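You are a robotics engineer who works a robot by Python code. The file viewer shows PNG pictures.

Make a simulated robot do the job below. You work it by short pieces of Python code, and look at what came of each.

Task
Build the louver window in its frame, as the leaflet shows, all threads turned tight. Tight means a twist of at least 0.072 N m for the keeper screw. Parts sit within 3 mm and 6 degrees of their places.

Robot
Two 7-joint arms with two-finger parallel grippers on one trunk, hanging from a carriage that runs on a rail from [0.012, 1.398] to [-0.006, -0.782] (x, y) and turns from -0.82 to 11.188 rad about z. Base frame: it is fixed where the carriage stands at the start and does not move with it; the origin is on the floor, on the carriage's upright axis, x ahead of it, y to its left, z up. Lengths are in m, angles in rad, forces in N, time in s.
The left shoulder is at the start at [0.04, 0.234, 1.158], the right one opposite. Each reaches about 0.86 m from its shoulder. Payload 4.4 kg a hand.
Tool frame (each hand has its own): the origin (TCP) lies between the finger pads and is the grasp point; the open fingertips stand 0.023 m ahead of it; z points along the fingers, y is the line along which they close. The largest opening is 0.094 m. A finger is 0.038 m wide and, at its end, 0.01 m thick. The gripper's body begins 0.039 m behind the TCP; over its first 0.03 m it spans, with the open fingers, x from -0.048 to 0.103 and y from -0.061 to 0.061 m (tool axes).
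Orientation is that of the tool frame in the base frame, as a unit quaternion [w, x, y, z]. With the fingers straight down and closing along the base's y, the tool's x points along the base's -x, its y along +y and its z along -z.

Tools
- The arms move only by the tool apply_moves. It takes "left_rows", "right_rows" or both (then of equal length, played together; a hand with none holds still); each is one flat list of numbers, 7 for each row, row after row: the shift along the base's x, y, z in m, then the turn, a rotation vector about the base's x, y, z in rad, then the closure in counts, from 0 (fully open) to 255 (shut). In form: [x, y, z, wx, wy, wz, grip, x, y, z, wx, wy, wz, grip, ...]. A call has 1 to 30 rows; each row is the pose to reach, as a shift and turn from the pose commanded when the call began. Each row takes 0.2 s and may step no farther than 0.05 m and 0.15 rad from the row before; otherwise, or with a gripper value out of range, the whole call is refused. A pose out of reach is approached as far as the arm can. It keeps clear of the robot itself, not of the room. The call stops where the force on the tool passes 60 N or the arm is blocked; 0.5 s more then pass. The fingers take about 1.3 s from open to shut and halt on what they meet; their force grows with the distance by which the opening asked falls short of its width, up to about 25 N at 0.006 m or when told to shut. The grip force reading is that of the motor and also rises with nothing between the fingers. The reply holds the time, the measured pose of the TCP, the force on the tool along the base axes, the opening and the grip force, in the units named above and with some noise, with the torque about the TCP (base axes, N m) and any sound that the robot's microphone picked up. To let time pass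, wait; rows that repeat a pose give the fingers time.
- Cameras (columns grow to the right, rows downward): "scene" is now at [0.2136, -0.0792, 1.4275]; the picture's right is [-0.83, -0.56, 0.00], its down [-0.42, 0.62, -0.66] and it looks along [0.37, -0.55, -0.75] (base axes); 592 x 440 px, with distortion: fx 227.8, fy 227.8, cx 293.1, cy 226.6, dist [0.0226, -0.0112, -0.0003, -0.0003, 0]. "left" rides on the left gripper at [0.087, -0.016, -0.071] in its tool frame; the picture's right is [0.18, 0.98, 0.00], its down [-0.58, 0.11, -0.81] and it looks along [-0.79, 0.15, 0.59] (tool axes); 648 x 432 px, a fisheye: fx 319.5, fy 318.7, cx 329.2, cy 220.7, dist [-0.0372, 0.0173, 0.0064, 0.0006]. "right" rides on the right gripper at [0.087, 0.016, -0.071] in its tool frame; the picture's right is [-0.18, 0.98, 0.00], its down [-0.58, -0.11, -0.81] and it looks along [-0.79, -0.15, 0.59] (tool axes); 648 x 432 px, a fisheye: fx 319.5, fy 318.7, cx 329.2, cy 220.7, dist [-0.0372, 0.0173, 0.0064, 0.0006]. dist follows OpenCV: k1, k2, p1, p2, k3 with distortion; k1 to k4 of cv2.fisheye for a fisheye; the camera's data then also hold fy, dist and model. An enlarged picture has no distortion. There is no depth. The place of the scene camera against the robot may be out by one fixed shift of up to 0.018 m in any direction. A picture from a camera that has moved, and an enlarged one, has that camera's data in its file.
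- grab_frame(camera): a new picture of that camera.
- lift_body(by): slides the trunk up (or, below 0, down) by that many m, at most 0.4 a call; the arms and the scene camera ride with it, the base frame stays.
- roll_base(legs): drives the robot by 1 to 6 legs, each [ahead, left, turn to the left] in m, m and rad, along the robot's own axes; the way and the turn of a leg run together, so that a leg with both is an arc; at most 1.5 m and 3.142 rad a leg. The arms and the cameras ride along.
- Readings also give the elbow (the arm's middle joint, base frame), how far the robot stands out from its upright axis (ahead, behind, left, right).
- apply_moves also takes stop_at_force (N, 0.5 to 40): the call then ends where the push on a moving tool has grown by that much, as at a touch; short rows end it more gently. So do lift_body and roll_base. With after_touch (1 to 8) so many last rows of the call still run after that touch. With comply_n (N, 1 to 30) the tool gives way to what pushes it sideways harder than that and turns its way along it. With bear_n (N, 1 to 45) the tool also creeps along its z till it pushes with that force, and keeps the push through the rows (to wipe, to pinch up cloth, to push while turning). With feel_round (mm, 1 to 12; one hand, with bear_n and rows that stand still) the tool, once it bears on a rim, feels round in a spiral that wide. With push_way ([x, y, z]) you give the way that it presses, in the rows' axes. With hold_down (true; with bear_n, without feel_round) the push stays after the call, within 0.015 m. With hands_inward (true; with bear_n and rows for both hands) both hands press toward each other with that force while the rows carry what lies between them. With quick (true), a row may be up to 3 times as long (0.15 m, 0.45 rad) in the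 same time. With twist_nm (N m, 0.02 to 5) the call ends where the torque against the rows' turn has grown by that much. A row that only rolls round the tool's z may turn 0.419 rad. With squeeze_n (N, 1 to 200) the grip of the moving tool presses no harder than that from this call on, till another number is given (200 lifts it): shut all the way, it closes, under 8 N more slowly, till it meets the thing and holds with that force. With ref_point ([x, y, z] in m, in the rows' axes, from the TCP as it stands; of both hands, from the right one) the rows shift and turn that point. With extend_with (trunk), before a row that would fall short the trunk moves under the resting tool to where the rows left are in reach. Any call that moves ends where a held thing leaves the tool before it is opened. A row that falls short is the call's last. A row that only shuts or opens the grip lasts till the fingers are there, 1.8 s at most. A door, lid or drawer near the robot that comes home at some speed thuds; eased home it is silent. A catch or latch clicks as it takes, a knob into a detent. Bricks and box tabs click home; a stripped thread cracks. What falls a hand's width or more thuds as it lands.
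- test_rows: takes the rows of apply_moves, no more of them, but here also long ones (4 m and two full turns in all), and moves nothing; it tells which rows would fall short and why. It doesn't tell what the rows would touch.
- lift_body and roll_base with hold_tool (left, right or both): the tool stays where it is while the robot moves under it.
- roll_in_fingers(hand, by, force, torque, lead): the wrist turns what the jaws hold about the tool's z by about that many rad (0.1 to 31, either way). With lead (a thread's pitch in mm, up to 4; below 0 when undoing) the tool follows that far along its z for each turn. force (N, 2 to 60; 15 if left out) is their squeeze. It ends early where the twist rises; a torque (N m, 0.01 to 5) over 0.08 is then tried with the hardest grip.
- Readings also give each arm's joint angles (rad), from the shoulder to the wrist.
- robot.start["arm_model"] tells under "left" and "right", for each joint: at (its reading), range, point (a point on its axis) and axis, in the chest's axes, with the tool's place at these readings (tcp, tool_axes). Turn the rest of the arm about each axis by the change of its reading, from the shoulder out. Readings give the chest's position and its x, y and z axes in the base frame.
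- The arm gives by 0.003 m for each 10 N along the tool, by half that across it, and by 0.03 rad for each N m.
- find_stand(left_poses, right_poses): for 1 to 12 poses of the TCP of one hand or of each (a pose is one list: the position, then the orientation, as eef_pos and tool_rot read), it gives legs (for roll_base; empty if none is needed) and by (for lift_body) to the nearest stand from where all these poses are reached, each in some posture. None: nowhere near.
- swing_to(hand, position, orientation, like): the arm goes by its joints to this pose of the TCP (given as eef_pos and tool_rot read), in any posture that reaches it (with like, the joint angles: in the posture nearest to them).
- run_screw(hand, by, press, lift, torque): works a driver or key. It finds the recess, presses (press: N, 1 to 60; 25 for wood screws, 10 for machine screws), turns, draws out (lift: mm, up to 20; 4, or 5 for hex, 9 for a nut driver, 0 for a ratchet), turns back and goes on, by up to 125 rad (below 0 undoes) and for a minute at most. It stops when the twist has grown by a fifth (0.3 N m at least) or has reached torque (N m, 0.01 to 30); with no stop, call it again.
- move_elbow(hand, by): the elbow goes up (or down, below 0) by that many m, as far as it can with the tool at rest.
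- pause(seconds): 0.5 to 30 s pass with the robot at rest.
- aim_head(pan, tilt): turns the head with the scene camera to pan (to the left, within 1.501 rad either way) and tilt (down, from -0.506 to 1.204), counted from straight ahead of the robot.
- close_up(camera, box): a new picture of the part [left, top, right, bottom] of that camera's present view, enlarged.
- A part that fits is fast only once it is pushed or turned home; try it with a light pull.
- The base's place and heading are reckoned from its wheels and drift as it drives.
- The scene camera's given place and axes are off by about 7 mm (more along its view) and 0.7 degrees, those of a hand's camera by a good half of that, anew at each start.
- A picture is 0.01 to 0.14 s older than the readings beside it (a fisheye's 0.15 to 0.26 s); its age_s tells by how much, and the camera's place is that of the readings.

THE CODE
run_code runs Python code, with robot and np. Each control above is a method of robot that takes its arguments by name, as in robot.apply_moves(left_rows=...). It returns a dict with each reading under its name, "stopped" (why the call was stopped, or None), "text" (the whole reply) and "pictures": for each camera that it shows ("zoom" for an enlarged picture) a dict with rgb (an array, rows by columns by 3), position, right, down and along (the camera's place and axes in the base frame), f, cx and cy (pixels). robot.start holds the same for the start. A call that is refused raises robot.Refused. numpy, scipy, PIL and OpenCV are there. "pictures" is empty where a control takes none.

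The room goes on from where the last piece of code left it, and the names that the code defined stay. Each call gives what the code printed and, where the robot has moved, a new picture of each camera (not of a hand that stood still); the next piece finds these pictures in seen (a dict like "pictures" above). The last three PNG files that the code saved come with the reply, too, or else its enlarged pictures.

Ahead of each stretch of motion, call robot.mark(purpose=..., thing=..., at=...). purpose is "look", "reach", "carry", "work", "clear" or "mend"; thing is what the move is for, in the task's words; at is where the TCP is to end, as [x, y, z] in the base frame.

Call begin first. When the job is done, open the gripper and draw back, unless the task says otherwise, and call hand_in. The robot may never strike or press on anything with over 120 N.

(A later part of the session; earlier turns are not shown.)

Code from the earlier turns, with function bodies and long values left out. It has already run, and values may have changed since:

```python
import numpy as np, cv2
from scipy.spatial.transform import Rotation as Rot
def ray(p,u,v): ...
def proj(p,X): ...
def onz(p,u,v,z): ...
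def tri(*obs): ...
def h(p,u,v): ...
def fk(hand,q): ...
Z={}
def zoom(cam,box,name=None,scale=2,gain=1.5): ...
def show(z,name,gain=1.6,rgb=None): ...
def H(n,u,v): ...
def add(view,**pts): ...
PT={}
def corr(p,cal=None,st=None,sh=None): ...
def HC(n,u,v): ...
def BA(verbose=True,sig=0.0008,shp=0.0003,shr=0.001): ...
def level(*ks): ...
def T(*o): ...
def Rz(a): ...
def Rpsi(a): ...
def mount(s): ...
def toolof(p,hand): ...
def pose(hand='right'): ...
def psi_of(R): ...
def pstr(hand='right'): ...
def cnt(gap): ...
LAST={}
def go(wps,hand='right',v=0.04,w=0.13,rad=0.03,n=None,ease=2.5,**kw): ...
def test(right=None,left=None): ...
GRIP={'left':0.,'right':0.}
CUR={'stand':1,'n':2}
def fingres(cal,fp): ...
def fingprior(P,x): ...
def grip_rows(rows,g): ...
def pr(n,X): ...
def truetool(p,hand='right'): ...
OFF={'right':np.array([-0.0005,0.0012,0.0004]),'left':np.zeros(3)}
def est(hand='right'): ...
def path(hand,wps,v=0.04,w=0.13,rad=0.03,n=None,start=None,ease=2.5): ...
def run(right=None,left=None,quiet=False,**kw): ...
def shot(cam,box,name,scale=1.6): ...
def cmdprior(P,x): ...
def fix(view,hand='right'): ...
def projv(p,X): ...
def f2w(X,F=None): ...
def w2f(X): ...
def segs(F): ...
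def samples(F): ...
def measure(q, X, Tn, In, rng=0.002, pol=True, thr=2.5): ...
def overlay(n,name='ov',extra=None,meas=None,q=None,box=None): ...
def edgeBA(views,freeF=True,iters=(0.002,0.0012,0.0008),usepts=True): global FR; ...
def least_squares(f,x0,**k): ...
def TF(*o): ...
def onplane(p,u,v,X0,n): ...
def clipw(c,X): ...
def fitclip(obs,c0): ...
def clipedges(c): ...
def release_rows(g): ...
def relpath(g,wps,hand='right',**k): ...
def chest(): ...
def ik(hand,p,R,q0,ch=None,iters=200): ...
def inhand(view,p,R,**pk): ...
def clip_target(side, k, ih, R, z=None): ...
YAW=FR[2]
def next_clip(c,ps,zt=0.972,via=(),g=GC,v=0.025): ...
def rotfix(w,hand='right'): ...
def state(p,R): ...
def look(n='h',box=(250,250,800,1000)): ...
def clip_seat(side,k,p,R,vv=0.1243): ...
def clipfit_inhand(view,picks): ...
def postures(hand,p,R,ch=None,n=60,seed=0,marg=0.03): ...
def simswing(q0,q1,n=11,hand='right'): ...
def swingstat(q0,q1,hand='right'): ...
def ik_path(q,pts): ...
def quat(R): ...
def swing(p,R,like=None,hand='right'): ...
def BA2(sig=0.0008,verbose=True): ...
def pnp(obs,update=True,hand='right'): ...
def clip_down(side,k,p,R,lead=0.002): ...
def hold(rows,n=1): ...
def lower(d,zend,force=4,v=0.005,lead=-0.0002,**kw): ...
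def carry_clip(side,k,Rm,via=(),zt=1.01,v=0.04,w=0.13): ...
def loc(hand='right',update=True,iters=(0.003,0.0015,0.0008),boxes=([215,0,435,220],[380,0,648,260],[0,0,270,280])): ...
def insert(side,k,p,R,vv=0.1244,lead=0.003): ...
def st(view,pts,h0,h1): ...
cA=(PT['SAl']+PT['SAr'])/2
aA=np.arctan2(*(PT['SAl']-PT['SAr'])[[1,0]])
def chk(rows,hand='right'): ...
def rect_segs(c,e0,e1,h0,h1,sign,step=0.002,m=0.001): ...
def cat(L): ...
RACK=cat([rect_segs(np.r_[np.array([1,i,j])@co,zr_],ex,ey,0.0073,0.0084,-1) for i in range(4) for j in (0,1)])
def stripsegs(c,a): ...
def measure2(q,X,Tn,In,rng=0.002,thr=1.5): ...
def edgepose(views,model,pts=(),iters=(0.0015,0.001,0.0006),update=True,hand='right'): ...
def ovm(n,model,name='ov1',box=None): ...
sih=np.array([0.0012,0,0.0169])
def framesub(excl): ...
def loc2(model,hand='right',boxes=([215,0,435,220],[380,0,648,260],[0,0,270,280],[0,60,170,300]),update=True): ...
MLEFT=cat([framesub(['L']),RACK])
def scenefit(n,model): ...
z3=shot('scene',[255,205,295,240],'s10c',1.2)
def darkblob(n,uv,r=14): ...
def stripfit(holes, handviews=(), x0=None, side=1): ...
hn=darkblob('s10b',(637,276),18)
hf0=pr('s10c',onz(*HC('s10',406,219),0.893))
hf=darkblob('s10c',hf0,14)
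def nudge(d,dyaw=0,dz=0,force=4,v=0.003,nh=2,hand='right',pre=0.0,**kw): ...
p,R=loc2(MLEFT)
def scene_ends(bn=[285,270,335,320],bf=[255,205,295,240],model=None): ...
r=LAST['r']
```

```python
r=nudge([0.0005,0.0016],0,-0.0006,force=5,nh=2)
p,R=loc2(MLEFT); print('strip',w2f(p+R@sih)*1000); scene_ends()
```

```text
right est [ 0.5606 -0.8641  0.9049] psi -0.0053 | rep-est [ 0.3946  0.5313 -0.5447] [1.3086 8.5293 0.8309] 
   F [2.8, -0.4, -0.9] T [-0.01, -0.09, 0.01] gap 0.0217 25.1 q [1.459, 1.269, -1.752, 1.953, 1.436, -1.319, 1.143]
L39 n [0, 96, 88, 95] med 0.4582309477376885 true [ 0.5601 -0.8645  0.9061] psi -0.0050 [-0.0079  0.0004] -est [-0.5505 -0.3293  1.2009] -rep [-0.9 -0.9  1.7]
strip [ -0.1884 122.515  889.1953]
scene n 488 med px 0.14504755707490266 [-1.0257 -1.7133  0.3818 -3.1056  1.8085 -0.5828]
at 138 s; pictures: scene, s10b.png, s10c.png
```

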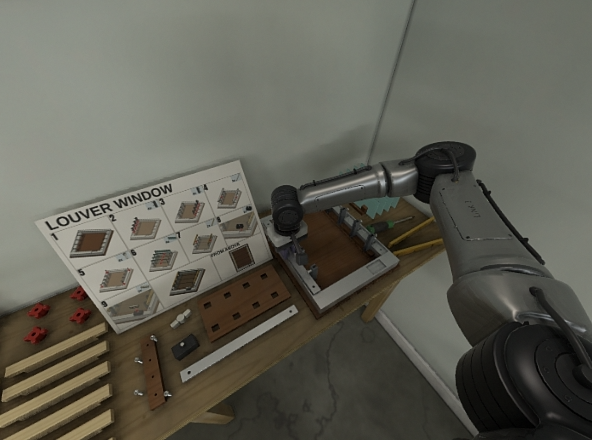

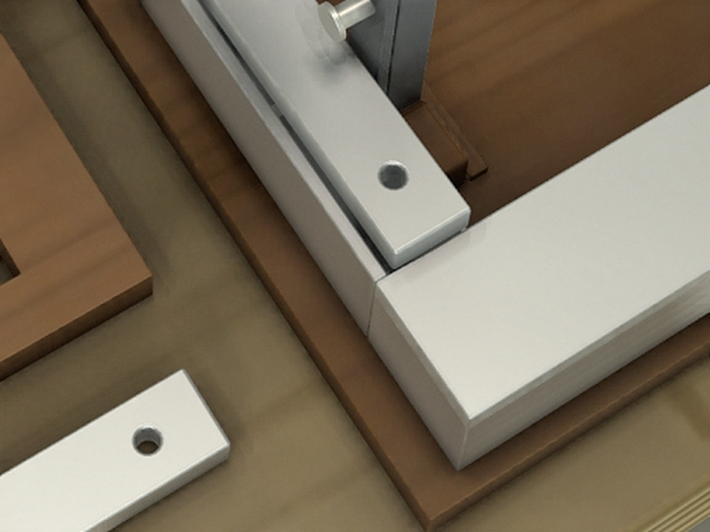

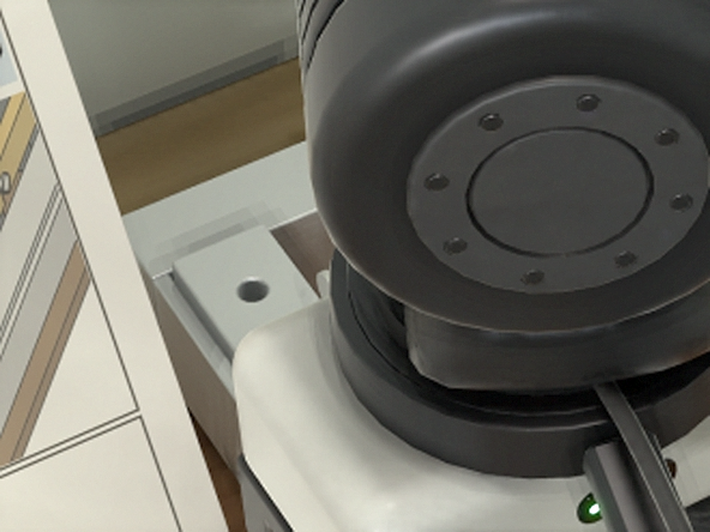

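```python
rows=np.array([[0.0002*t,0.0003*t,-0.0018*t,0,-0.012*t,0,255] for t in (0.33,0.66,1,1,1)])
r=run(rows,stop_at_force=4); scene_ends(); print(w2f(onz(*HC('s10b',393,175),0.8885))*1000)
```

```text
aim was [ 0.5603 -0.8642  0.9043]
right est [ 0.5593 -0.8641  0.9049] psi -0.0053 | rep-est [0. 0. 0.] [ 0.6548 18.3952 -1.7145] 
   F [0.6, -0.3, -0.1] T [-0.03, -0.07, -0.13] gap 0.0217 24.9 q [1.457, 1.267, -1.752, 1.953, 1.435, -1.318, 1.147]
>> stopped in row 5 (right hand): the force on the tool changed by as much as was asked; the commanded pose now lies on the row's line, as far along as the tool got ["stopped in row 5 (right hand): the force on the tool changed by as much as was asked; the commanded pose now lies on the row's line, as far along as the tool got"]
scene n 474 med px 0.1256484476136367 [-1.0969 -1.7815  0.4391 -3.0735  1.8584 -0.5688]
[-128.4523  121.4223  888.5   ]
at 139 s; pictures: scene, s10b.png, s10c.png
```

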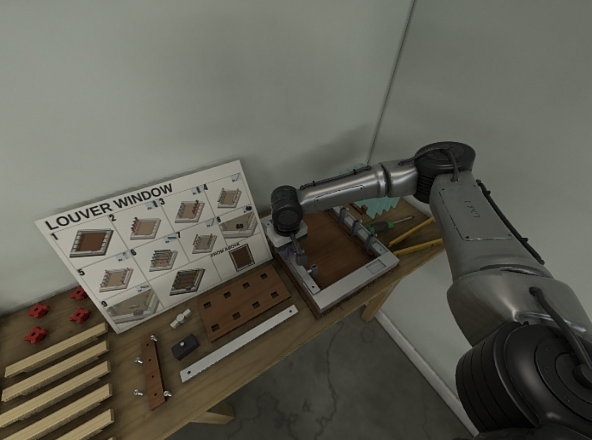

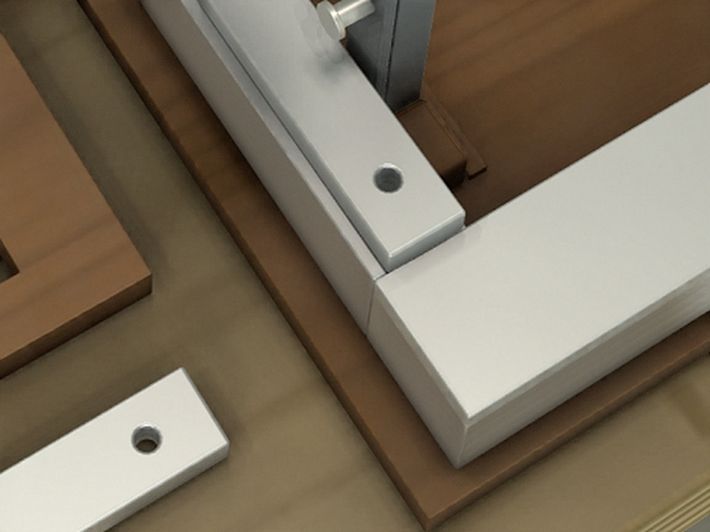

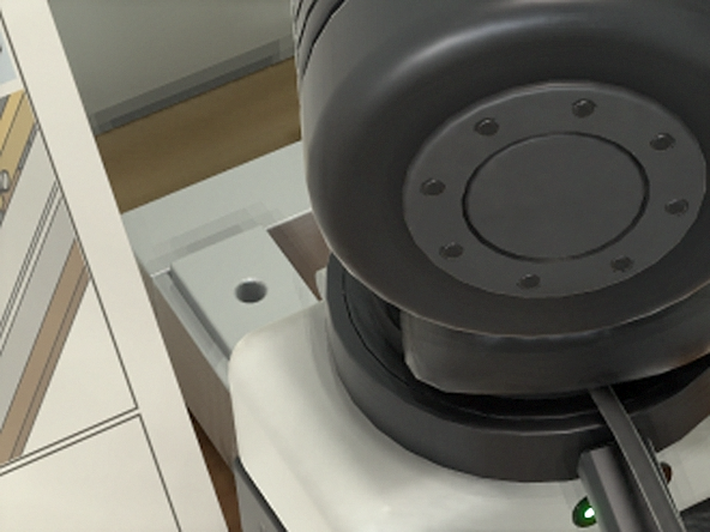

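```python
robot.mark(purpose='clear',thing='keeper strip',at=[0.56,-0.864,0.908])
g=cnt(0.030)
r=run(np.array([[0,0,0,0,0,0,g],[0,0,0.006,0,0.006,0,g],[0,0,0.006,0,0.006,0,g]])); scene_ends()
```

```text
right est [ 0.5593 -0.8641  0.9109] psi -0.0053 | rep-est [-0.0147 -0.4654  0.3416] [-0.121  10.9064 -2.9882] 
   F [-0.1, 0.0, 0.0] T [0.0, 0.01, 0.0] gap 0.0296 0.1 q [1.466, 1.271, -1.744, 1.958, 1.442, -1.332, 1.147]
scene n 478 med px 0.1274898406582742 [-1.3091 -2.0052  0.4648 -3.488   2.1483 -0.5947]
at 140 s; pictures: scene, right, s10b.png, s10c.png
```

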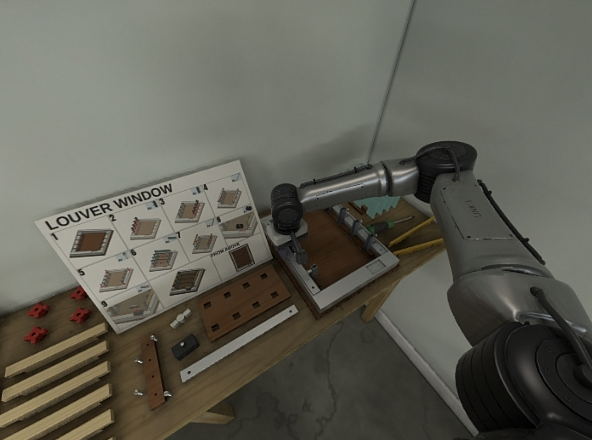

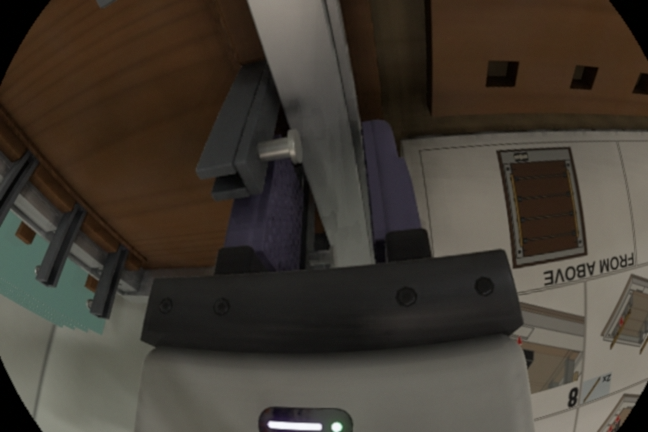

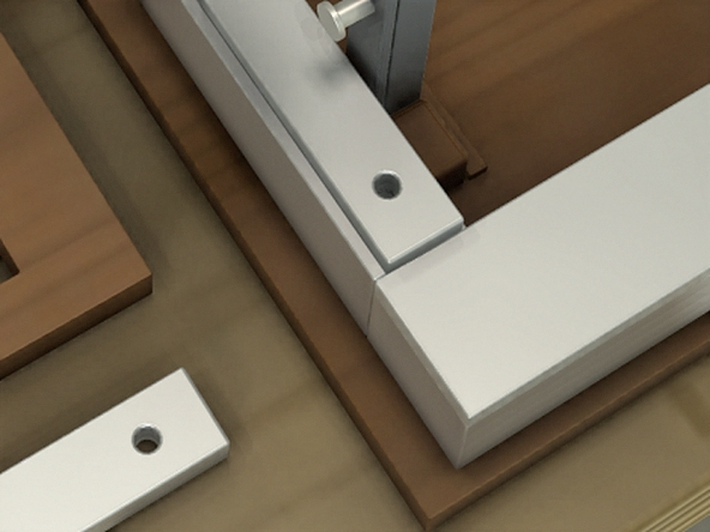

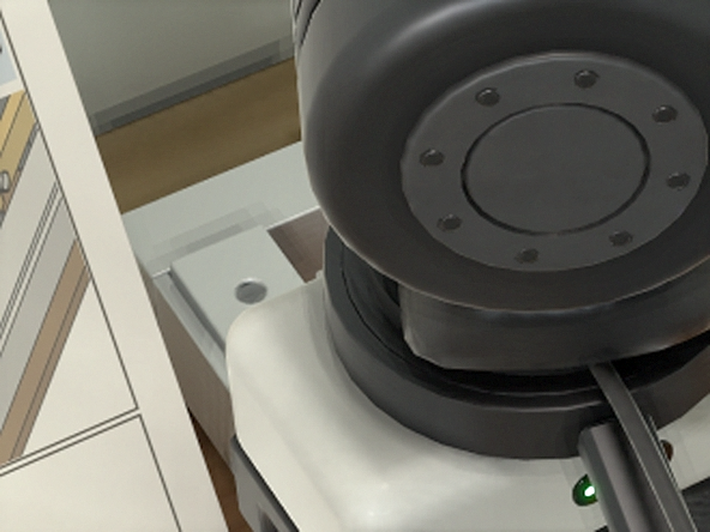

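```python
print(w2f(onz(*HC('s10b',387,185),0.8835))*1000,w2f(onz(*HC('s10c',250,290),0.8835))*1000)
rotfix([0,0.010,-0.001])
e,_=est()
rows=path('right',[([e[0],e[1],0.975],YAW),([0.47,-0.80,0.98],),([cA[0],cA[1],0.96],aA,cnt(0.031)),([cA[0],cA[1],0.885],)],v=0.035,rad=0.02)
robot.mark(purpose='reach',thing='keeper strip',at=[float(cA[0]),float(cA[1]),0.8662])
r=run(chk(hold(rows,2)))
MA=cat([RACK,stripsegs(cA,aA)])
p,R=loc2(MA,boxes=([90,0,400,210],[0,20,200,260])); print('strip in tool',R.T@(cA-p)*1000); ovm(LAST['names'][0],MA)
```

```text
[-127.8787  122.452   883.5   ] [128.8689 122.0757 883.5   ]
23 every row is in reach
right est [ 0.4225 -0.6598  0.885 ] psi 1.5577 | rep-est [ 0.579   0.9114 -0.1403] [-5.3681 -1.4302  0.2257] 
   F [0.8, -0.1, 0.3] T [0.03, 0.01, 0.02] gap 0.0306 0.1 q [1.419, 0.752, -1.801, 2.154, 1.288, -1.363, 0.321]
L40 n [154, 234] med 0.49866118099094575 true [ 0.4247 -0.6603  0.8844] psi 1.5582 [ 0.0006 -0.0061] -est [ 2.1793 -0.5134 -0.6224] -rep [ 1.6 -1.4 -0.5]
strip in tool [-0.7114  2.209  37.0685]
at 145 s; pictures: scene, right, ov1.png
```

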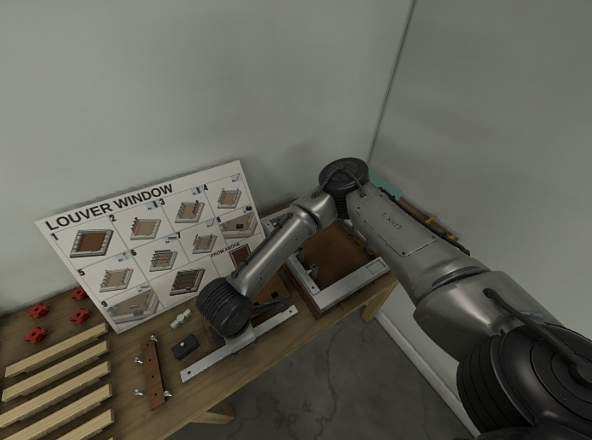

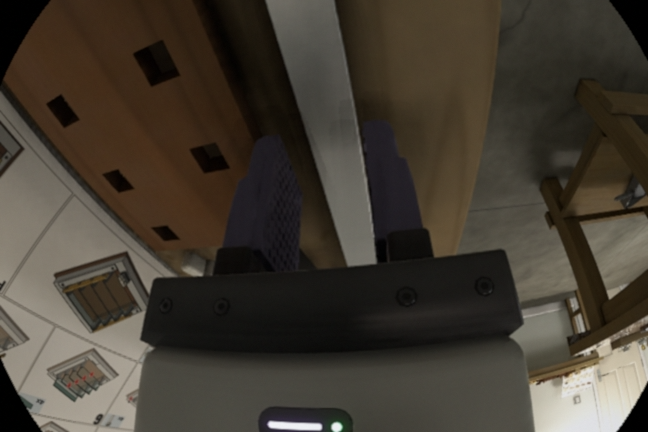

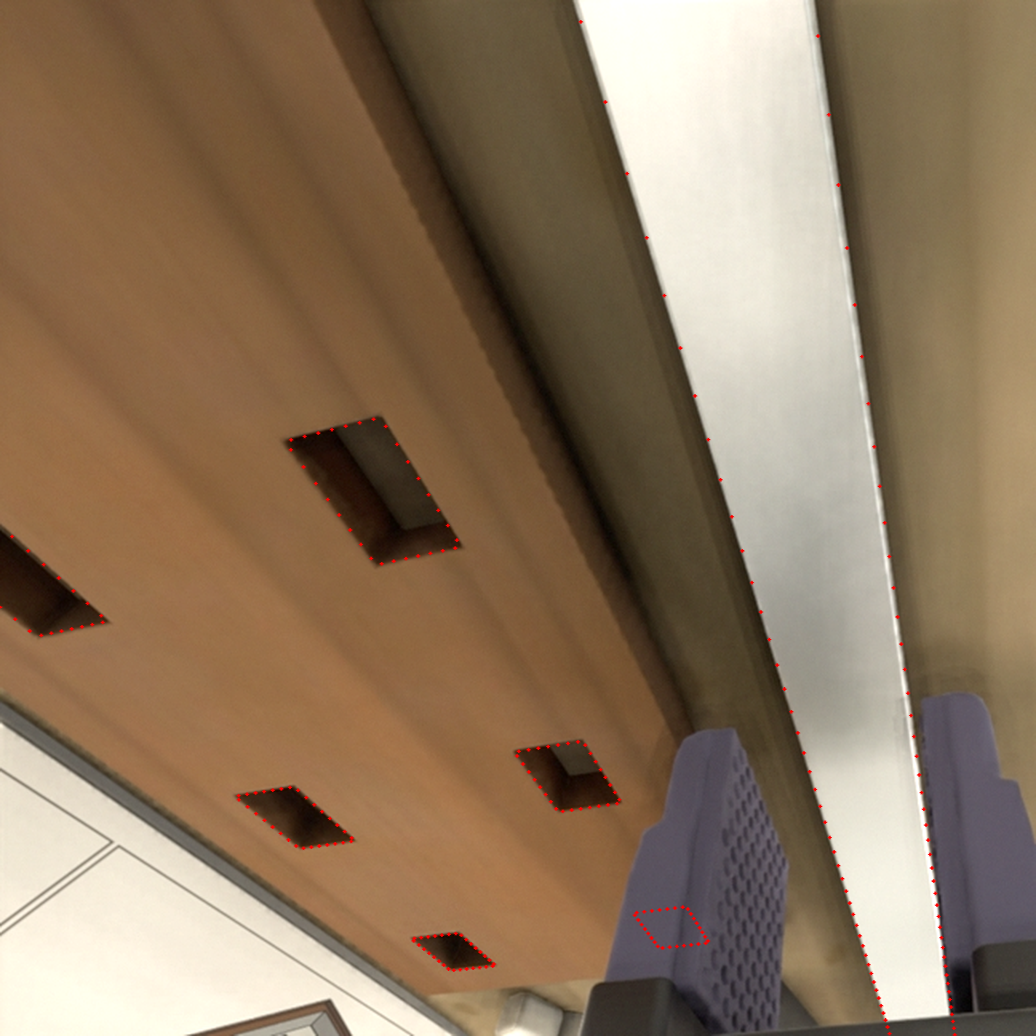

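```python
rotfix([-0.005,-0.001,0])
rows=path('right',[([cA[0],cA[1],0.8660],aA)],v=0.012,ease=1.5)
r=run(grip_rows(rows,255))
p,R=loc2(RACK,boxes=([90,0,400,210],[0,20,200,260])); sih=R.T@(cA-p); print('strip in tool',sih*1000, 'dir',R.T@[np.cos(aA),np.sin(aA),0]); sih[1]=0
def strip_edges_inhand(n,p,R,z0):
    x=np.zeros(2)
    for rng in (0.002,0.001):
        L=np.array([[t,s*0.0111,z0] for s in (1,-1) for t in np.linspace(0.018,0.065,25)])
        W=lambda x,L:p+(L+np.c_[0*L[:,0],x[0]+x[1]*L[:,0],0*L[:,0]])@R.T
        X=W(x,L); m=measure2(corr(Z[n]),X,np.tile(R[:,0],(50,1)),-np.sign(L[:,1:2])*R[:,1],rng)
        x=least_squares(lambda x:((projv(corr(Z[n]),W(x,L)[m[:,0].astype(int)])-m[:,1:3])*m[:,3:5]).sum(1),x,loss='soft_l1',x_scale=1e-3).x
    print('in-hand y0, slope',x*1000,len(m)); return x
sx=strip_edges_inhand(LAST['names'][0],p,R,sih[2]); ovm(LAST['names'][0],MA,box=(400,0,1036,1036))
```

```text
right est [ 0.4225 -0.6598  0.866 ] psi 1.5577 | rep-est [-0.6071  1.4519  1.6121] [-4.6646 -0.9358 -0.3414] 
   F [-0.5, -0.1, 0.2] T [-0.03, -0.02, 0.04] gap 0.0218 25.0 q [1.386, 0.74, -1.815, 2.135, 1.251, -1.346, 0.326]
L41 n [101, 150] med 0.47995001560476647 true [ 0.4225 -0.6587  0.8675] psi 1.5592 [-0.0015 -0.0057] -est [-0.0216  1.1074  1.499 ] -rep [ 0.6 -0.3 -0.1]
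strip in tool [ 0.9915 -0.063  20.2008] dir [-1.     -0.0015 -0.0057]
in-hand y0, slope [-0.2277  5.1125] 36
at 147 s; pictures: scene, right, ov1.png
```

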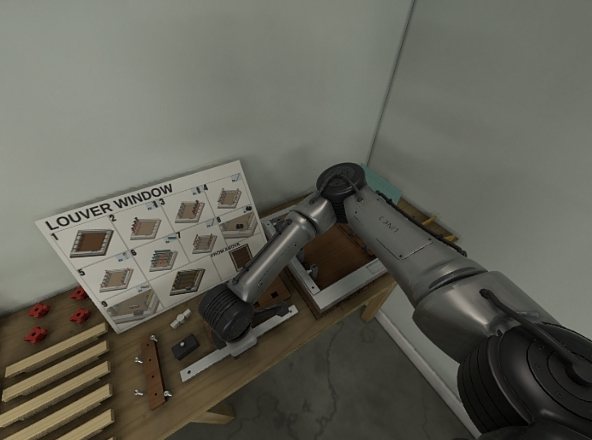

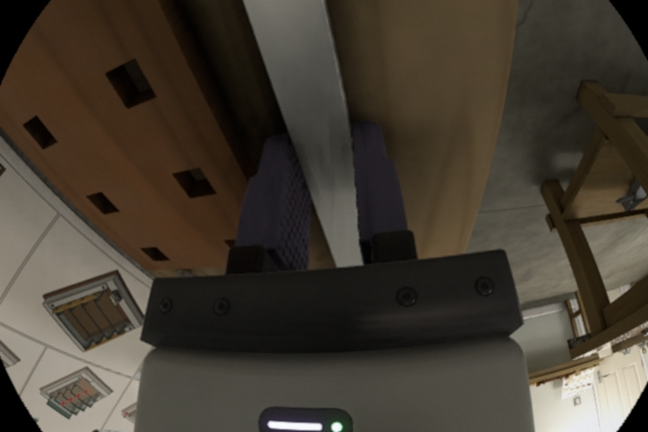

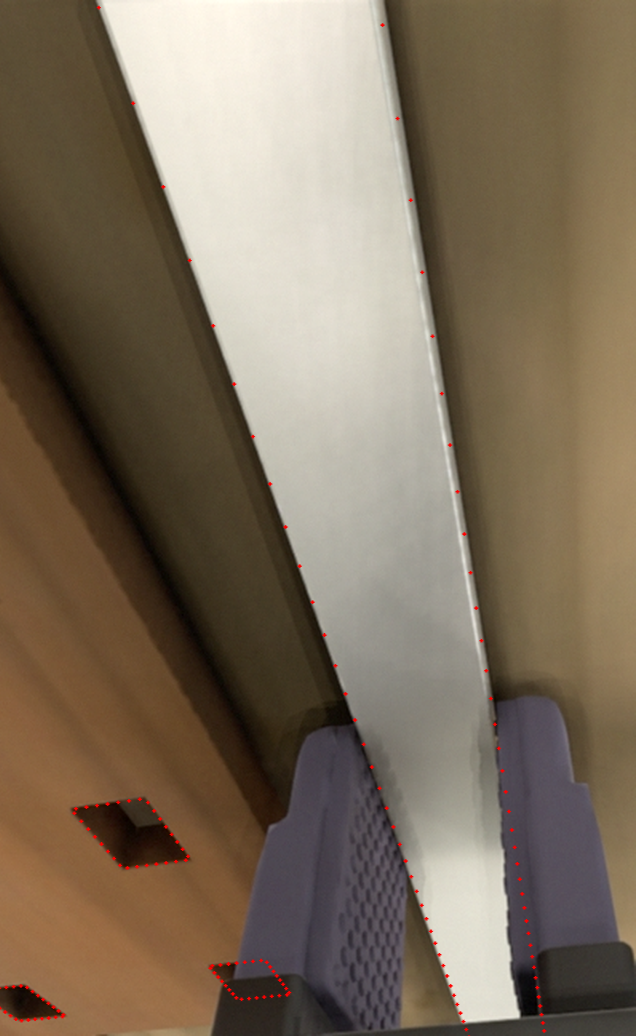

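```python
rotfix([-0.003,-0.001,0])
R1_=Rot.from_rotvec([0,0.005,0]).as_matrix()@Rpsi(YAW+0.0055)
t=f2w([0,-0.1362,0.9])-R1_@sih; e,_=est()
rows=path('right',[([e[0],e[1],0.98],aA),([0.47,-0.90,0.99],0.25),([t[0],t[1],0.985],R1_),([t[0],t[1],0.957],)],v=0.035,w=0.12,rad=0.025,ease=3.5)
robot.mark(purpose='carry',thing='keeper strip',at=[float(x) for x in f2w([0,-0.1227,0.905])])
r=run(chk(hold(rows,2)))
LSTRIP=stripsegs(f2w([0.0004,0.1223,0.8835]),YAW-0.0014)
MRIGHT=cat([framesub(['R','Ln','Ll']),RACK,LSTRIP])
p,R=loc2(MRIGHT,boxes=([215,0,435,220],[380,0,648,260],[450,40,648,300])); print('strip',w2f(p+R@sih)*1000)
MSC=cat([framesub(['Ln','Ll','Rn','Rl']),RACK,LSTRIP])
z=shot('scene',[245,175,405,320],'s10',2); scenefit('s10',MSC); ovm(LAST['names'][1],MRIGHT)
```

```text
27 every row is in reach
right est [ 0.5566 -1.1231  0.957 ] psi -0.0078 | rep-est [-0.7604 -0.428  -0.6646] [ 0.8463 -4.4191 -0.6466] 
   F [0.0, -0.1, -1.3] T [-0.01, 0.02, 0.01] gap 0.0217 24.8 q [1.55, 1.756, -1.709, 1.765, 1.546, -1.415, 0.454]
L42 n [0, 147, 141] med 0.17119801546398128 true [ 0.5608 -1.1202  0.9516] psi -0.0092 [-0.0031  0.0023] -est [ 4.257   2.9199 -5.3614] -rep [ 5.   3.3 -4.7]
strip [   4.256  -133.1763  931.4409]
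scene n 637 med px 0.08745751497713818 [-0.9117 -2.0269  0.59   -3.6314  1.792  -0.4237]
at 153 s; pictures: scene, right, s10.png, ov1.png
```

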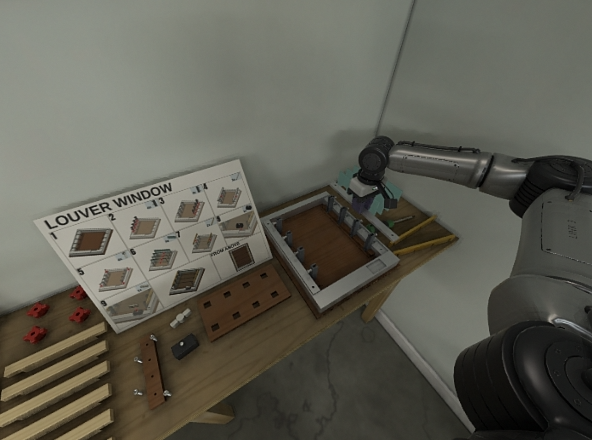

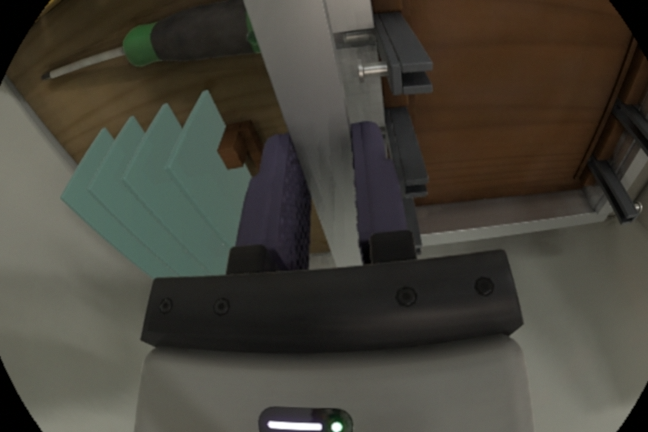

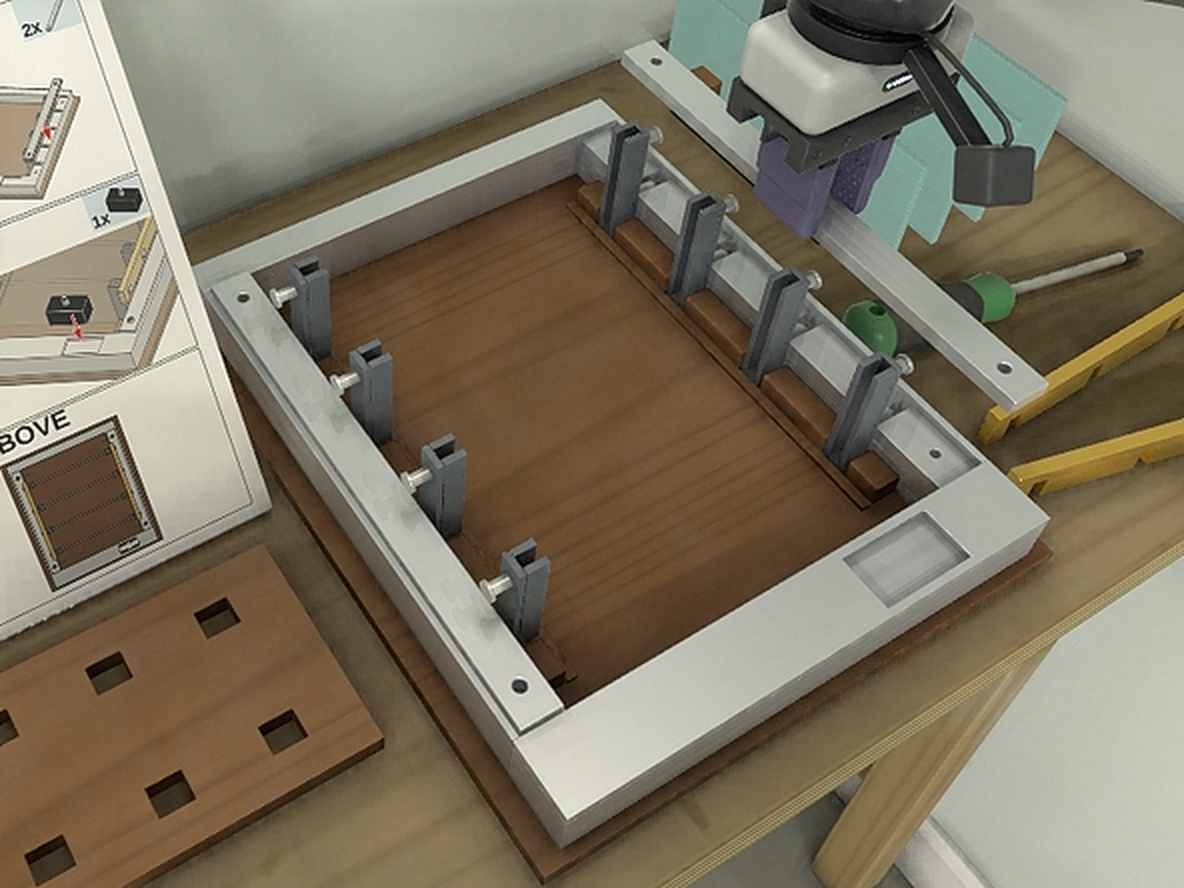

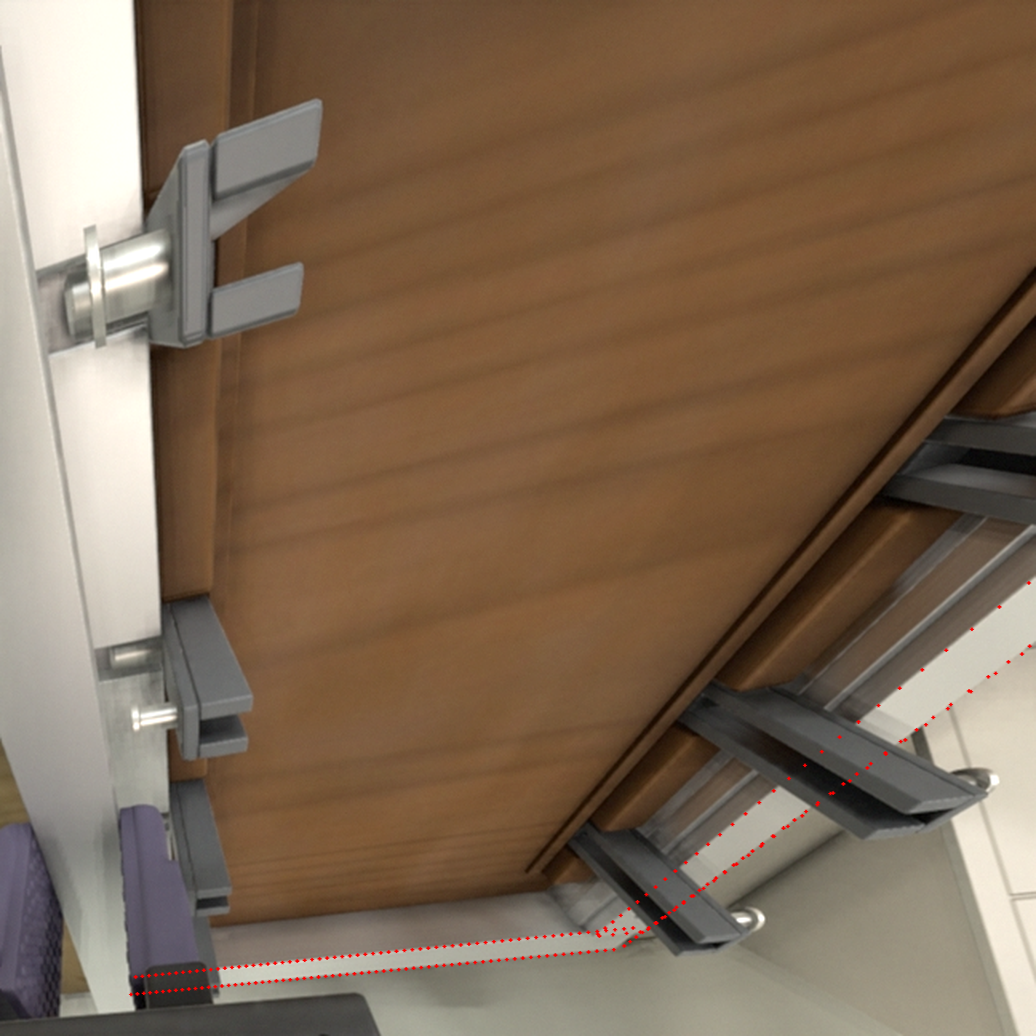

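```python
OFF['right']=OFF['right']-np.array([4.257,2.9199,-5.3614])/1000
MRIGHT=cat([framesub(['Rout','Rlip','Ln','Ll']),LSTRIP])
BR=([215,0,435,220],[340,0,648,260],[450,40,648,300])
p,R=loc2(MRIGHT,boxes=BR); c=w2f(p+R@sih); print('strip',c*1000,'psi-YAW-0.0055',psi_of(R)-YAW-0.0055)
print(w2f(onz(*HC('s10',1004,368),c[2]))*1000,w2f(onz(*HC('s10',655,62),c[2]))*1000)
x=stripfit([('s10',(1004,368),-1),('s10',(655,62),1)],[],[0,-0.136,c[2],0,0])
```

```text
L43 n [32, 188, 192] med 0.6783195338384129 true [ 0.5527 -1.1245  0.9555] psi -0.0151 [ 0.0021 -0.0023] -est [-3.9248 -1.3721 -1.454 ] -rep [-3.2 -0.9 -0.8]
strip [  -3.763  -137.6612  935.3432] psi-YAW-0.0055 -0.007298031501588583
[-131.6542 -138.2101  935.3432] [ 125.4661 -138.4782  935.3432]
strip u,v,z,yaw,pitch [  -3.654  -137.6853  936.0482    0.9479    1.7729] n [] res [ 0.1  0.3 -0.3 -0.2 -0.5  0.2]
at 153 s; pictures: 422_zoom.png, 423_zoom.png, 424_zoom.png
```

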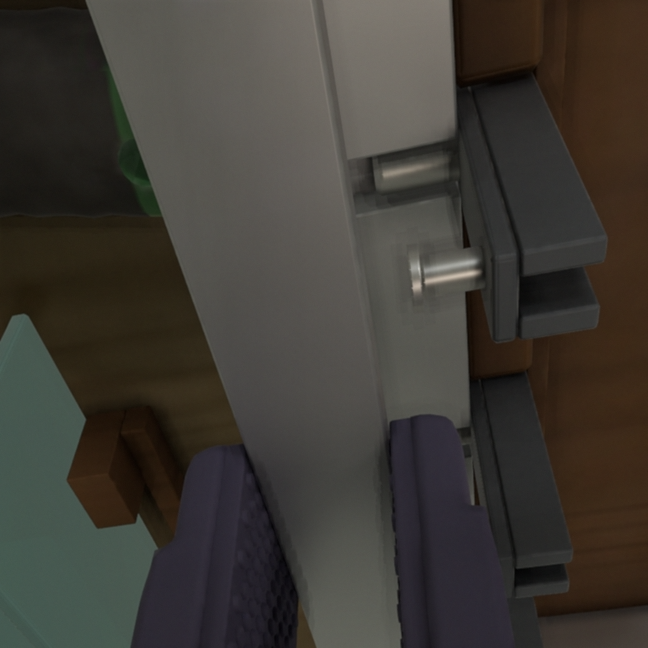

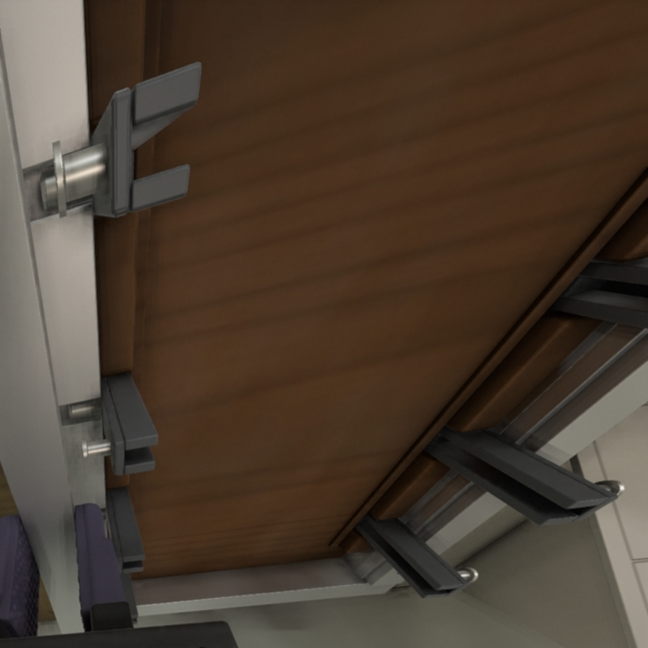

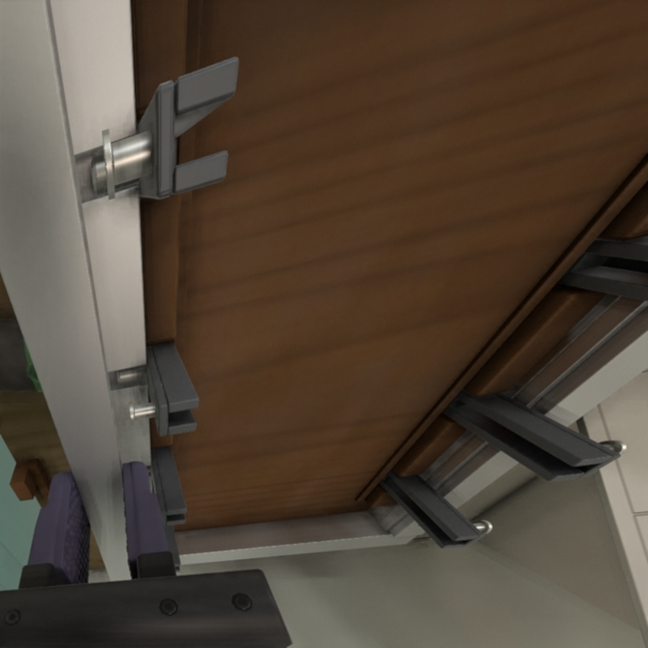

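```python
e,_=est(); d=Rz(YAW)@[0.0037,0.0160,0.8925-0.9357]; t=e+d
rows=path('right',[([t[0],e[1],e[2]-0.006],),([t[0],e[1],t[2]],),(t,)],v=0.009,rad=0.006,ease=1.5)
r=run(hold(rows,3),stop_at_force=4)
p,R=loc2(MRIGHT,boxes=BR); c=w2f(p+R@sih); print('strip',c*1000,'psi-YAW-0.0055',psi_of(R)-YAW-0.0055)
ovm(LAST['names'][0],MRIGHT,box=(300,0,1036,900)); scene_ends([360,235,405,275],[310,178,355,218],MSC)
```

```text
right est [ 0.5566 -1.1086  0.9123] psi -0.0078 | rep-est [ 2.3417  1.7927 -0.0446] [ 1.1513 -2.9332 -0.9219] 
   F [-0.2, 0.3, -0.2] T [0.01, -0.02, 0.04] gap 0.0217 25.0 q [1.484, 1.703, -1.773, 1.759, 1.529, -1.285, 0.504]
L44 n [9, 84, 101] med 0.4040369222054454 true [ 0.5582 -1.1079  0.9132] psi -0.0126 [-0.0007 -0.0019] -est [1.6791 0.6921 0.8271] -rep [-0.7 -1.1  0.9]
strip [   1.5505 -120.9417  892.973 ] psi-YAW-0.0055 -0.004769405755531569
scene n 547 med px 0.124140675699218 [-1.6134 -1.9147  0.5032 -3.2585  2.6771 -0.6161]
at 156 s; pictures: scene, right, ov1.png, s10b.png, s10c.png
```

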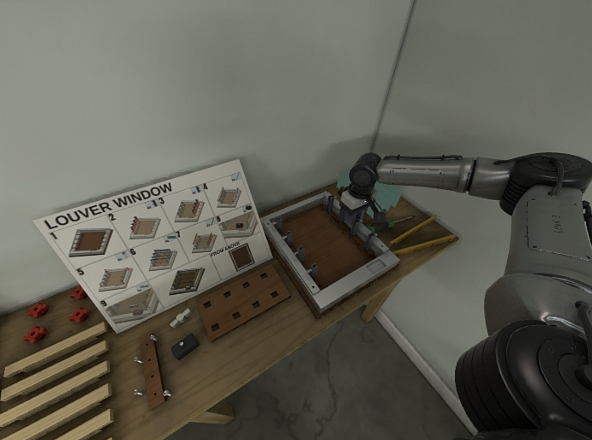

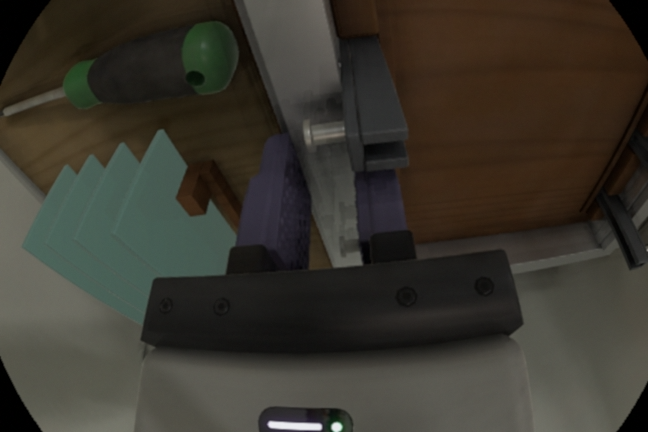

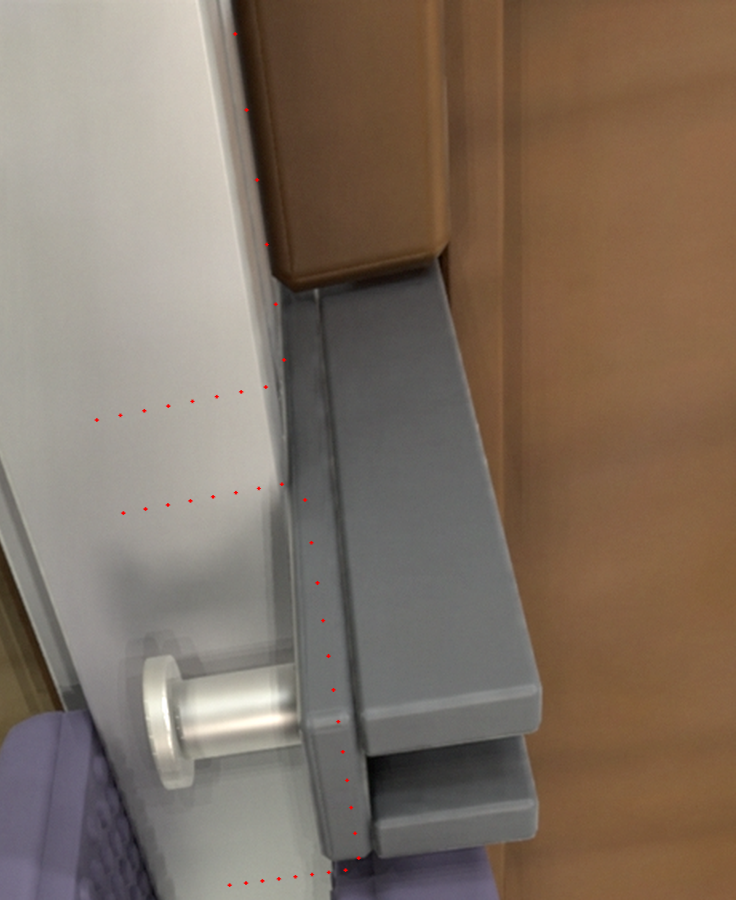

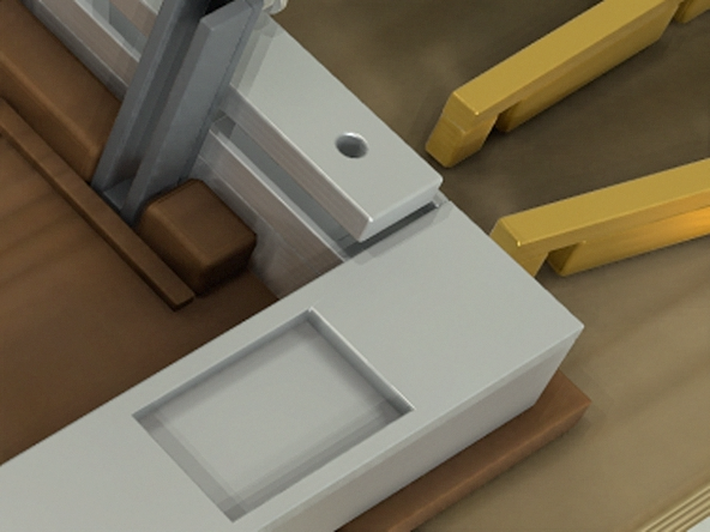

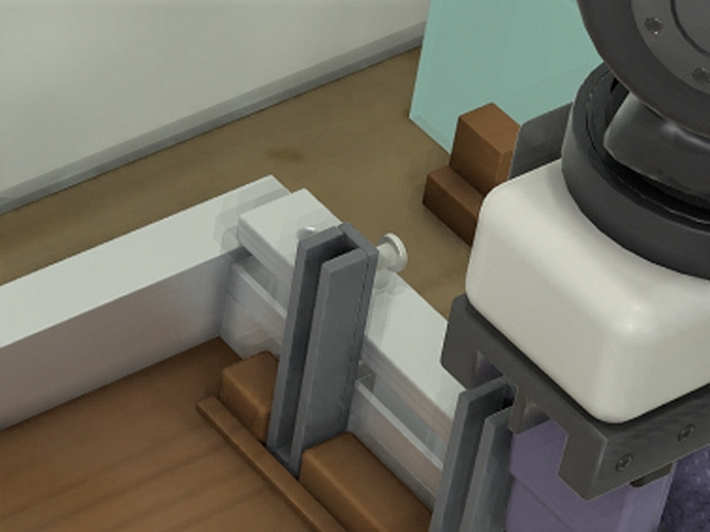

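```python
for z_ in (0.8915,0.893,0.8945):
    print(z_,'hole',w2f(onz(*HC('s10b',351,145),z_))*1000,'near c',w2f(onz(*HC('s10b',370,221),z_))*1000,w2f(onz(*HC('s10b',444,178),z_))*1000,'far c',w2f(onz(*HC('s10c',238,215),z_))*1000,w2f(onz(*HC('s10c',304,189),z_))*1000)
print('frame check: corner NR',w2f(onz(*HC('s10b',583,325),0.8805))*1000,'FR',w2f(onz(*HC('s10c',272,175),0.8805))*1000,'lip/sill',w2f(onz(*HC('s10b',450,201),0.8805))*1000)
sx=strip_edges_inhand(LAST['names'][0],p,R,sih[2])
```

```text
0.8915 hole [-127.8877 -121.7278  891.5   ] near c [-144.654  -110.2839  891.5   ] [-144.7603 -132.5767  891.5   ] far c [ 146.3192 -111.3937  891.5   ] [ 145.8341 -133.2228  891.5   ]
0.893 hole [-128.4583 -120.5251  893.    ] near c [-145.1778 -109.1131  893.    ] [-145.2838 -131.3438  893.    ] far c [ 144.9843 -110.2198  893.    ] [ 144.5006 -131.9881  893.    ]
0.8945 hole [-129.0289 -119.3223  894.5   ] near c [-145.7017 -107.9422  894.5   ] [-145.8074 -130.1108  894.5   ] far c [ 143.6494 -109.0459  894.5   ] [ 143.1671 -130.7533  894.5   ]
frame check: corner NR [-183.7658 -138.0229  880.5   ] FR [ 164.997  -138.2246  880.5   ] lip/sill [-146.0505 -138.0452  880.5   ]
in-hand y0, slope [-2.1703 58.6467] 33
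at 156 s; pictures: none, as the robot has not moved
```

```python
r=nudge([0.0003,-0.0011],0.0035,-0.0072,force=3,v=0.002,nh=3)
scene_ends([360,235,405,275],[310,178,355,218],MSC)
```

```text
right est [ 0.5585 -1.109   0.906 ] psi -0.0043 | rep-est [-0.4365  1.0984 -0.3087] [ 1.4368 -1.4053 -4.7269] 
   F [0.7, -0.4, -2.2] T [-0.02, 0.01, 0.0] gap 0.0217 24.8 q [1.471, 1.7, -1.782, 1.752, 1.529, -1.265, 0.501]
scene n 594 med px 0.12150466485404075 [-1.057  -2.214   0.4756 -3.649   1.9085 -0.4575]
at 158 s; pictures: scene, right, s10b.png, s10c.png
```

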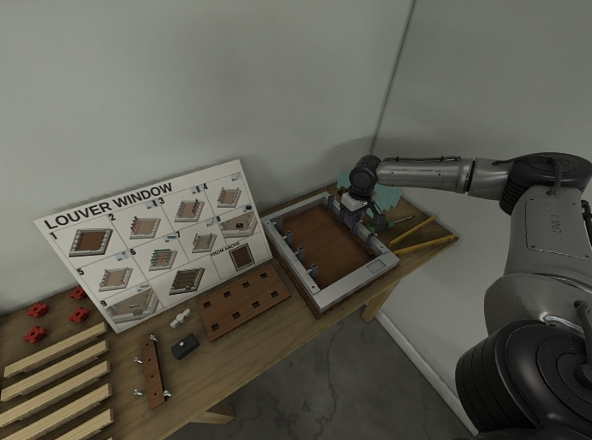

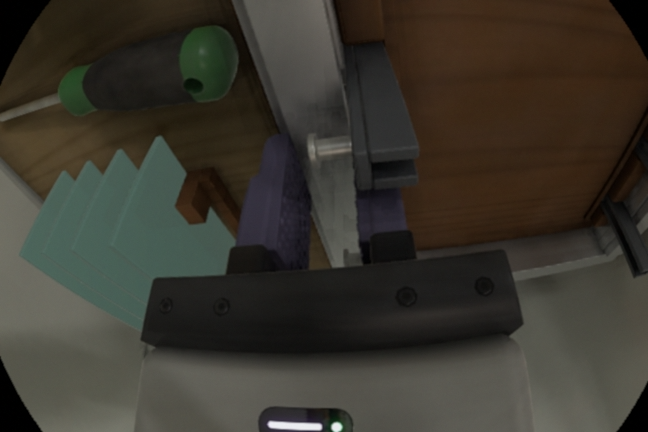

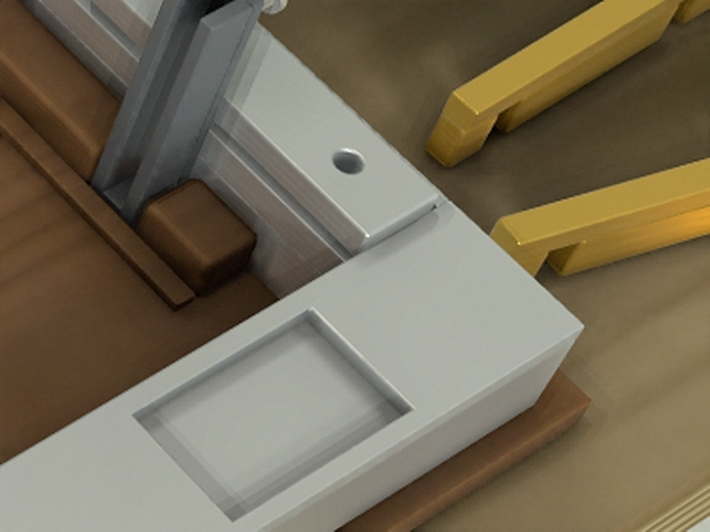

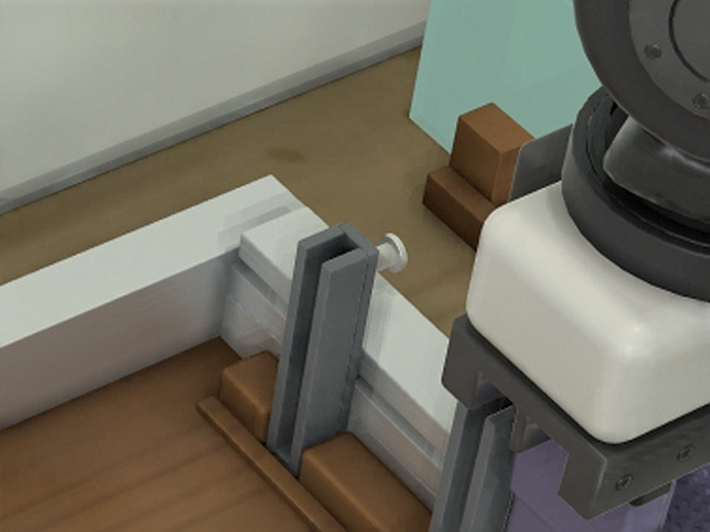

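```python
for z_ in (0.885,0.886,0.887):
    print(z_,'hole',w2f(onz(*HC('s10b',348,161),z_))*1000,'near c',w2f(onz(*HC('s10b',366,237),z_))*1000,w2f(onz(*HC('s10b',440,194),z_))*1000,'far c',w2f(onz(*HC('s10c',240,234),z_))*1000,w2f(onz(*HC('s10c',305,207),z_))*1000)
```

```text
0.885 hole [-128.2448 -122.9894  885.    ] near c [-144.971  -111.3623  885.    ] [-145.1057 -133.7636  885.    ] far c [ 145.4075 -112.0575  885.    ] [ 145.3296 -133.9721  885.    ]
0.886 hole [-128.6201 -122.1961  886.    ] near c [-145.3156 -110.5902  886.    ] [-145.4499 -132.9505  886.    ] far c [ 144.53   -111.2842  886.    ] [ 144.4523 -133.1586  886.    ]
0.887 hole [-128.9953 -121.4027  887.    ] near c [-145.6601 -109.8182  887.    ] [-145.7942 -132.1374  887.    ] far c [ 143.6526 -110.5109  887.    ] [ 143.575  -132.3451  887.    ]
at 158 s; pictures: none, as the robot has not moved
```

```python
g=cnt(0.030); GS=cnt(0.018)
robot.mark(purpose='clear',thing='keeper strip',at=[0.5585,-1.109,0.975])
r=run(np.array([[0,0,-0.0006,0,0,0,255],[0,0,-0.0006,0,0,0,g]],float))
e,_=est(); S4=PT['Sc4']
rows=path('right',[([e[0],e[1],0.978],),([0.47,-0.85,0.985],),([S4[0],S4[1],0.96],np.pi/2,GS),([S4[0],S4[1],0.895],)],v=0.045,rad=0.025)
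robot.mark(purpose='reach',thing='keeper screw',at=[float(S4[0]),float(S4[1]),0.88])
r=run(chk(hold(rows,2)))
z=shot('right',[235,10,415,190],'k1',1.6); z=shot('right',[20,0,330,240],'k1b',1.8)
print({k:np.round(pr('k1b',PT[k])) for k in ('K1','K2','K3','K4','Sc1','Sc2','Sc3','Sc4','stud','Hd')})
```

```text
right est [ 0.5585 -1.109   0.9054] psi -0.0043 | rep-est [-0.4774  1.1658 -0.2309] [ 2.2566 -3.6106 -4.6179] 
   F [-0.4, 0.3, 0.7] T [-0.04, -0.02, -0.02] gap 0.0295 0.1 q [1.47, 1.698, -1.784, 1.747, 1.529, -1.262, 0.499]
26 every row is in reach
right est [ 0.4073 -0.4869  0.895 ] psi 1.5708 | rep-est [-0.2683  1.0104  0.5865] [-2.2216  1.2855  2.1725] 
   F [0.0, 0.5, 0.4] T [-0.02, 0.0, 0.0] gap 0.0178 0.0 q [1.445, 0.284, -1.763, 1.752, 1.41, -1.37, 0.36]
{'K1': array([ 778., 1065.]), 'K2': array([ 875., 1053.]), 'K3': array([ 979., 1039.]), 'K4': array([1089., 1025.]), 'Sc1': array([ 706., 1064.]), 'Sc2': array([ 867., 1123.]), 'Sc3': array([1048., 1118.]), 'Sc4': array([1116.,  994.]), 'stud': array([690., 871.]), 'Hd': array([423., 849.])}
at 164 s; pictures: scene, right, k1.png, k1b.png
```

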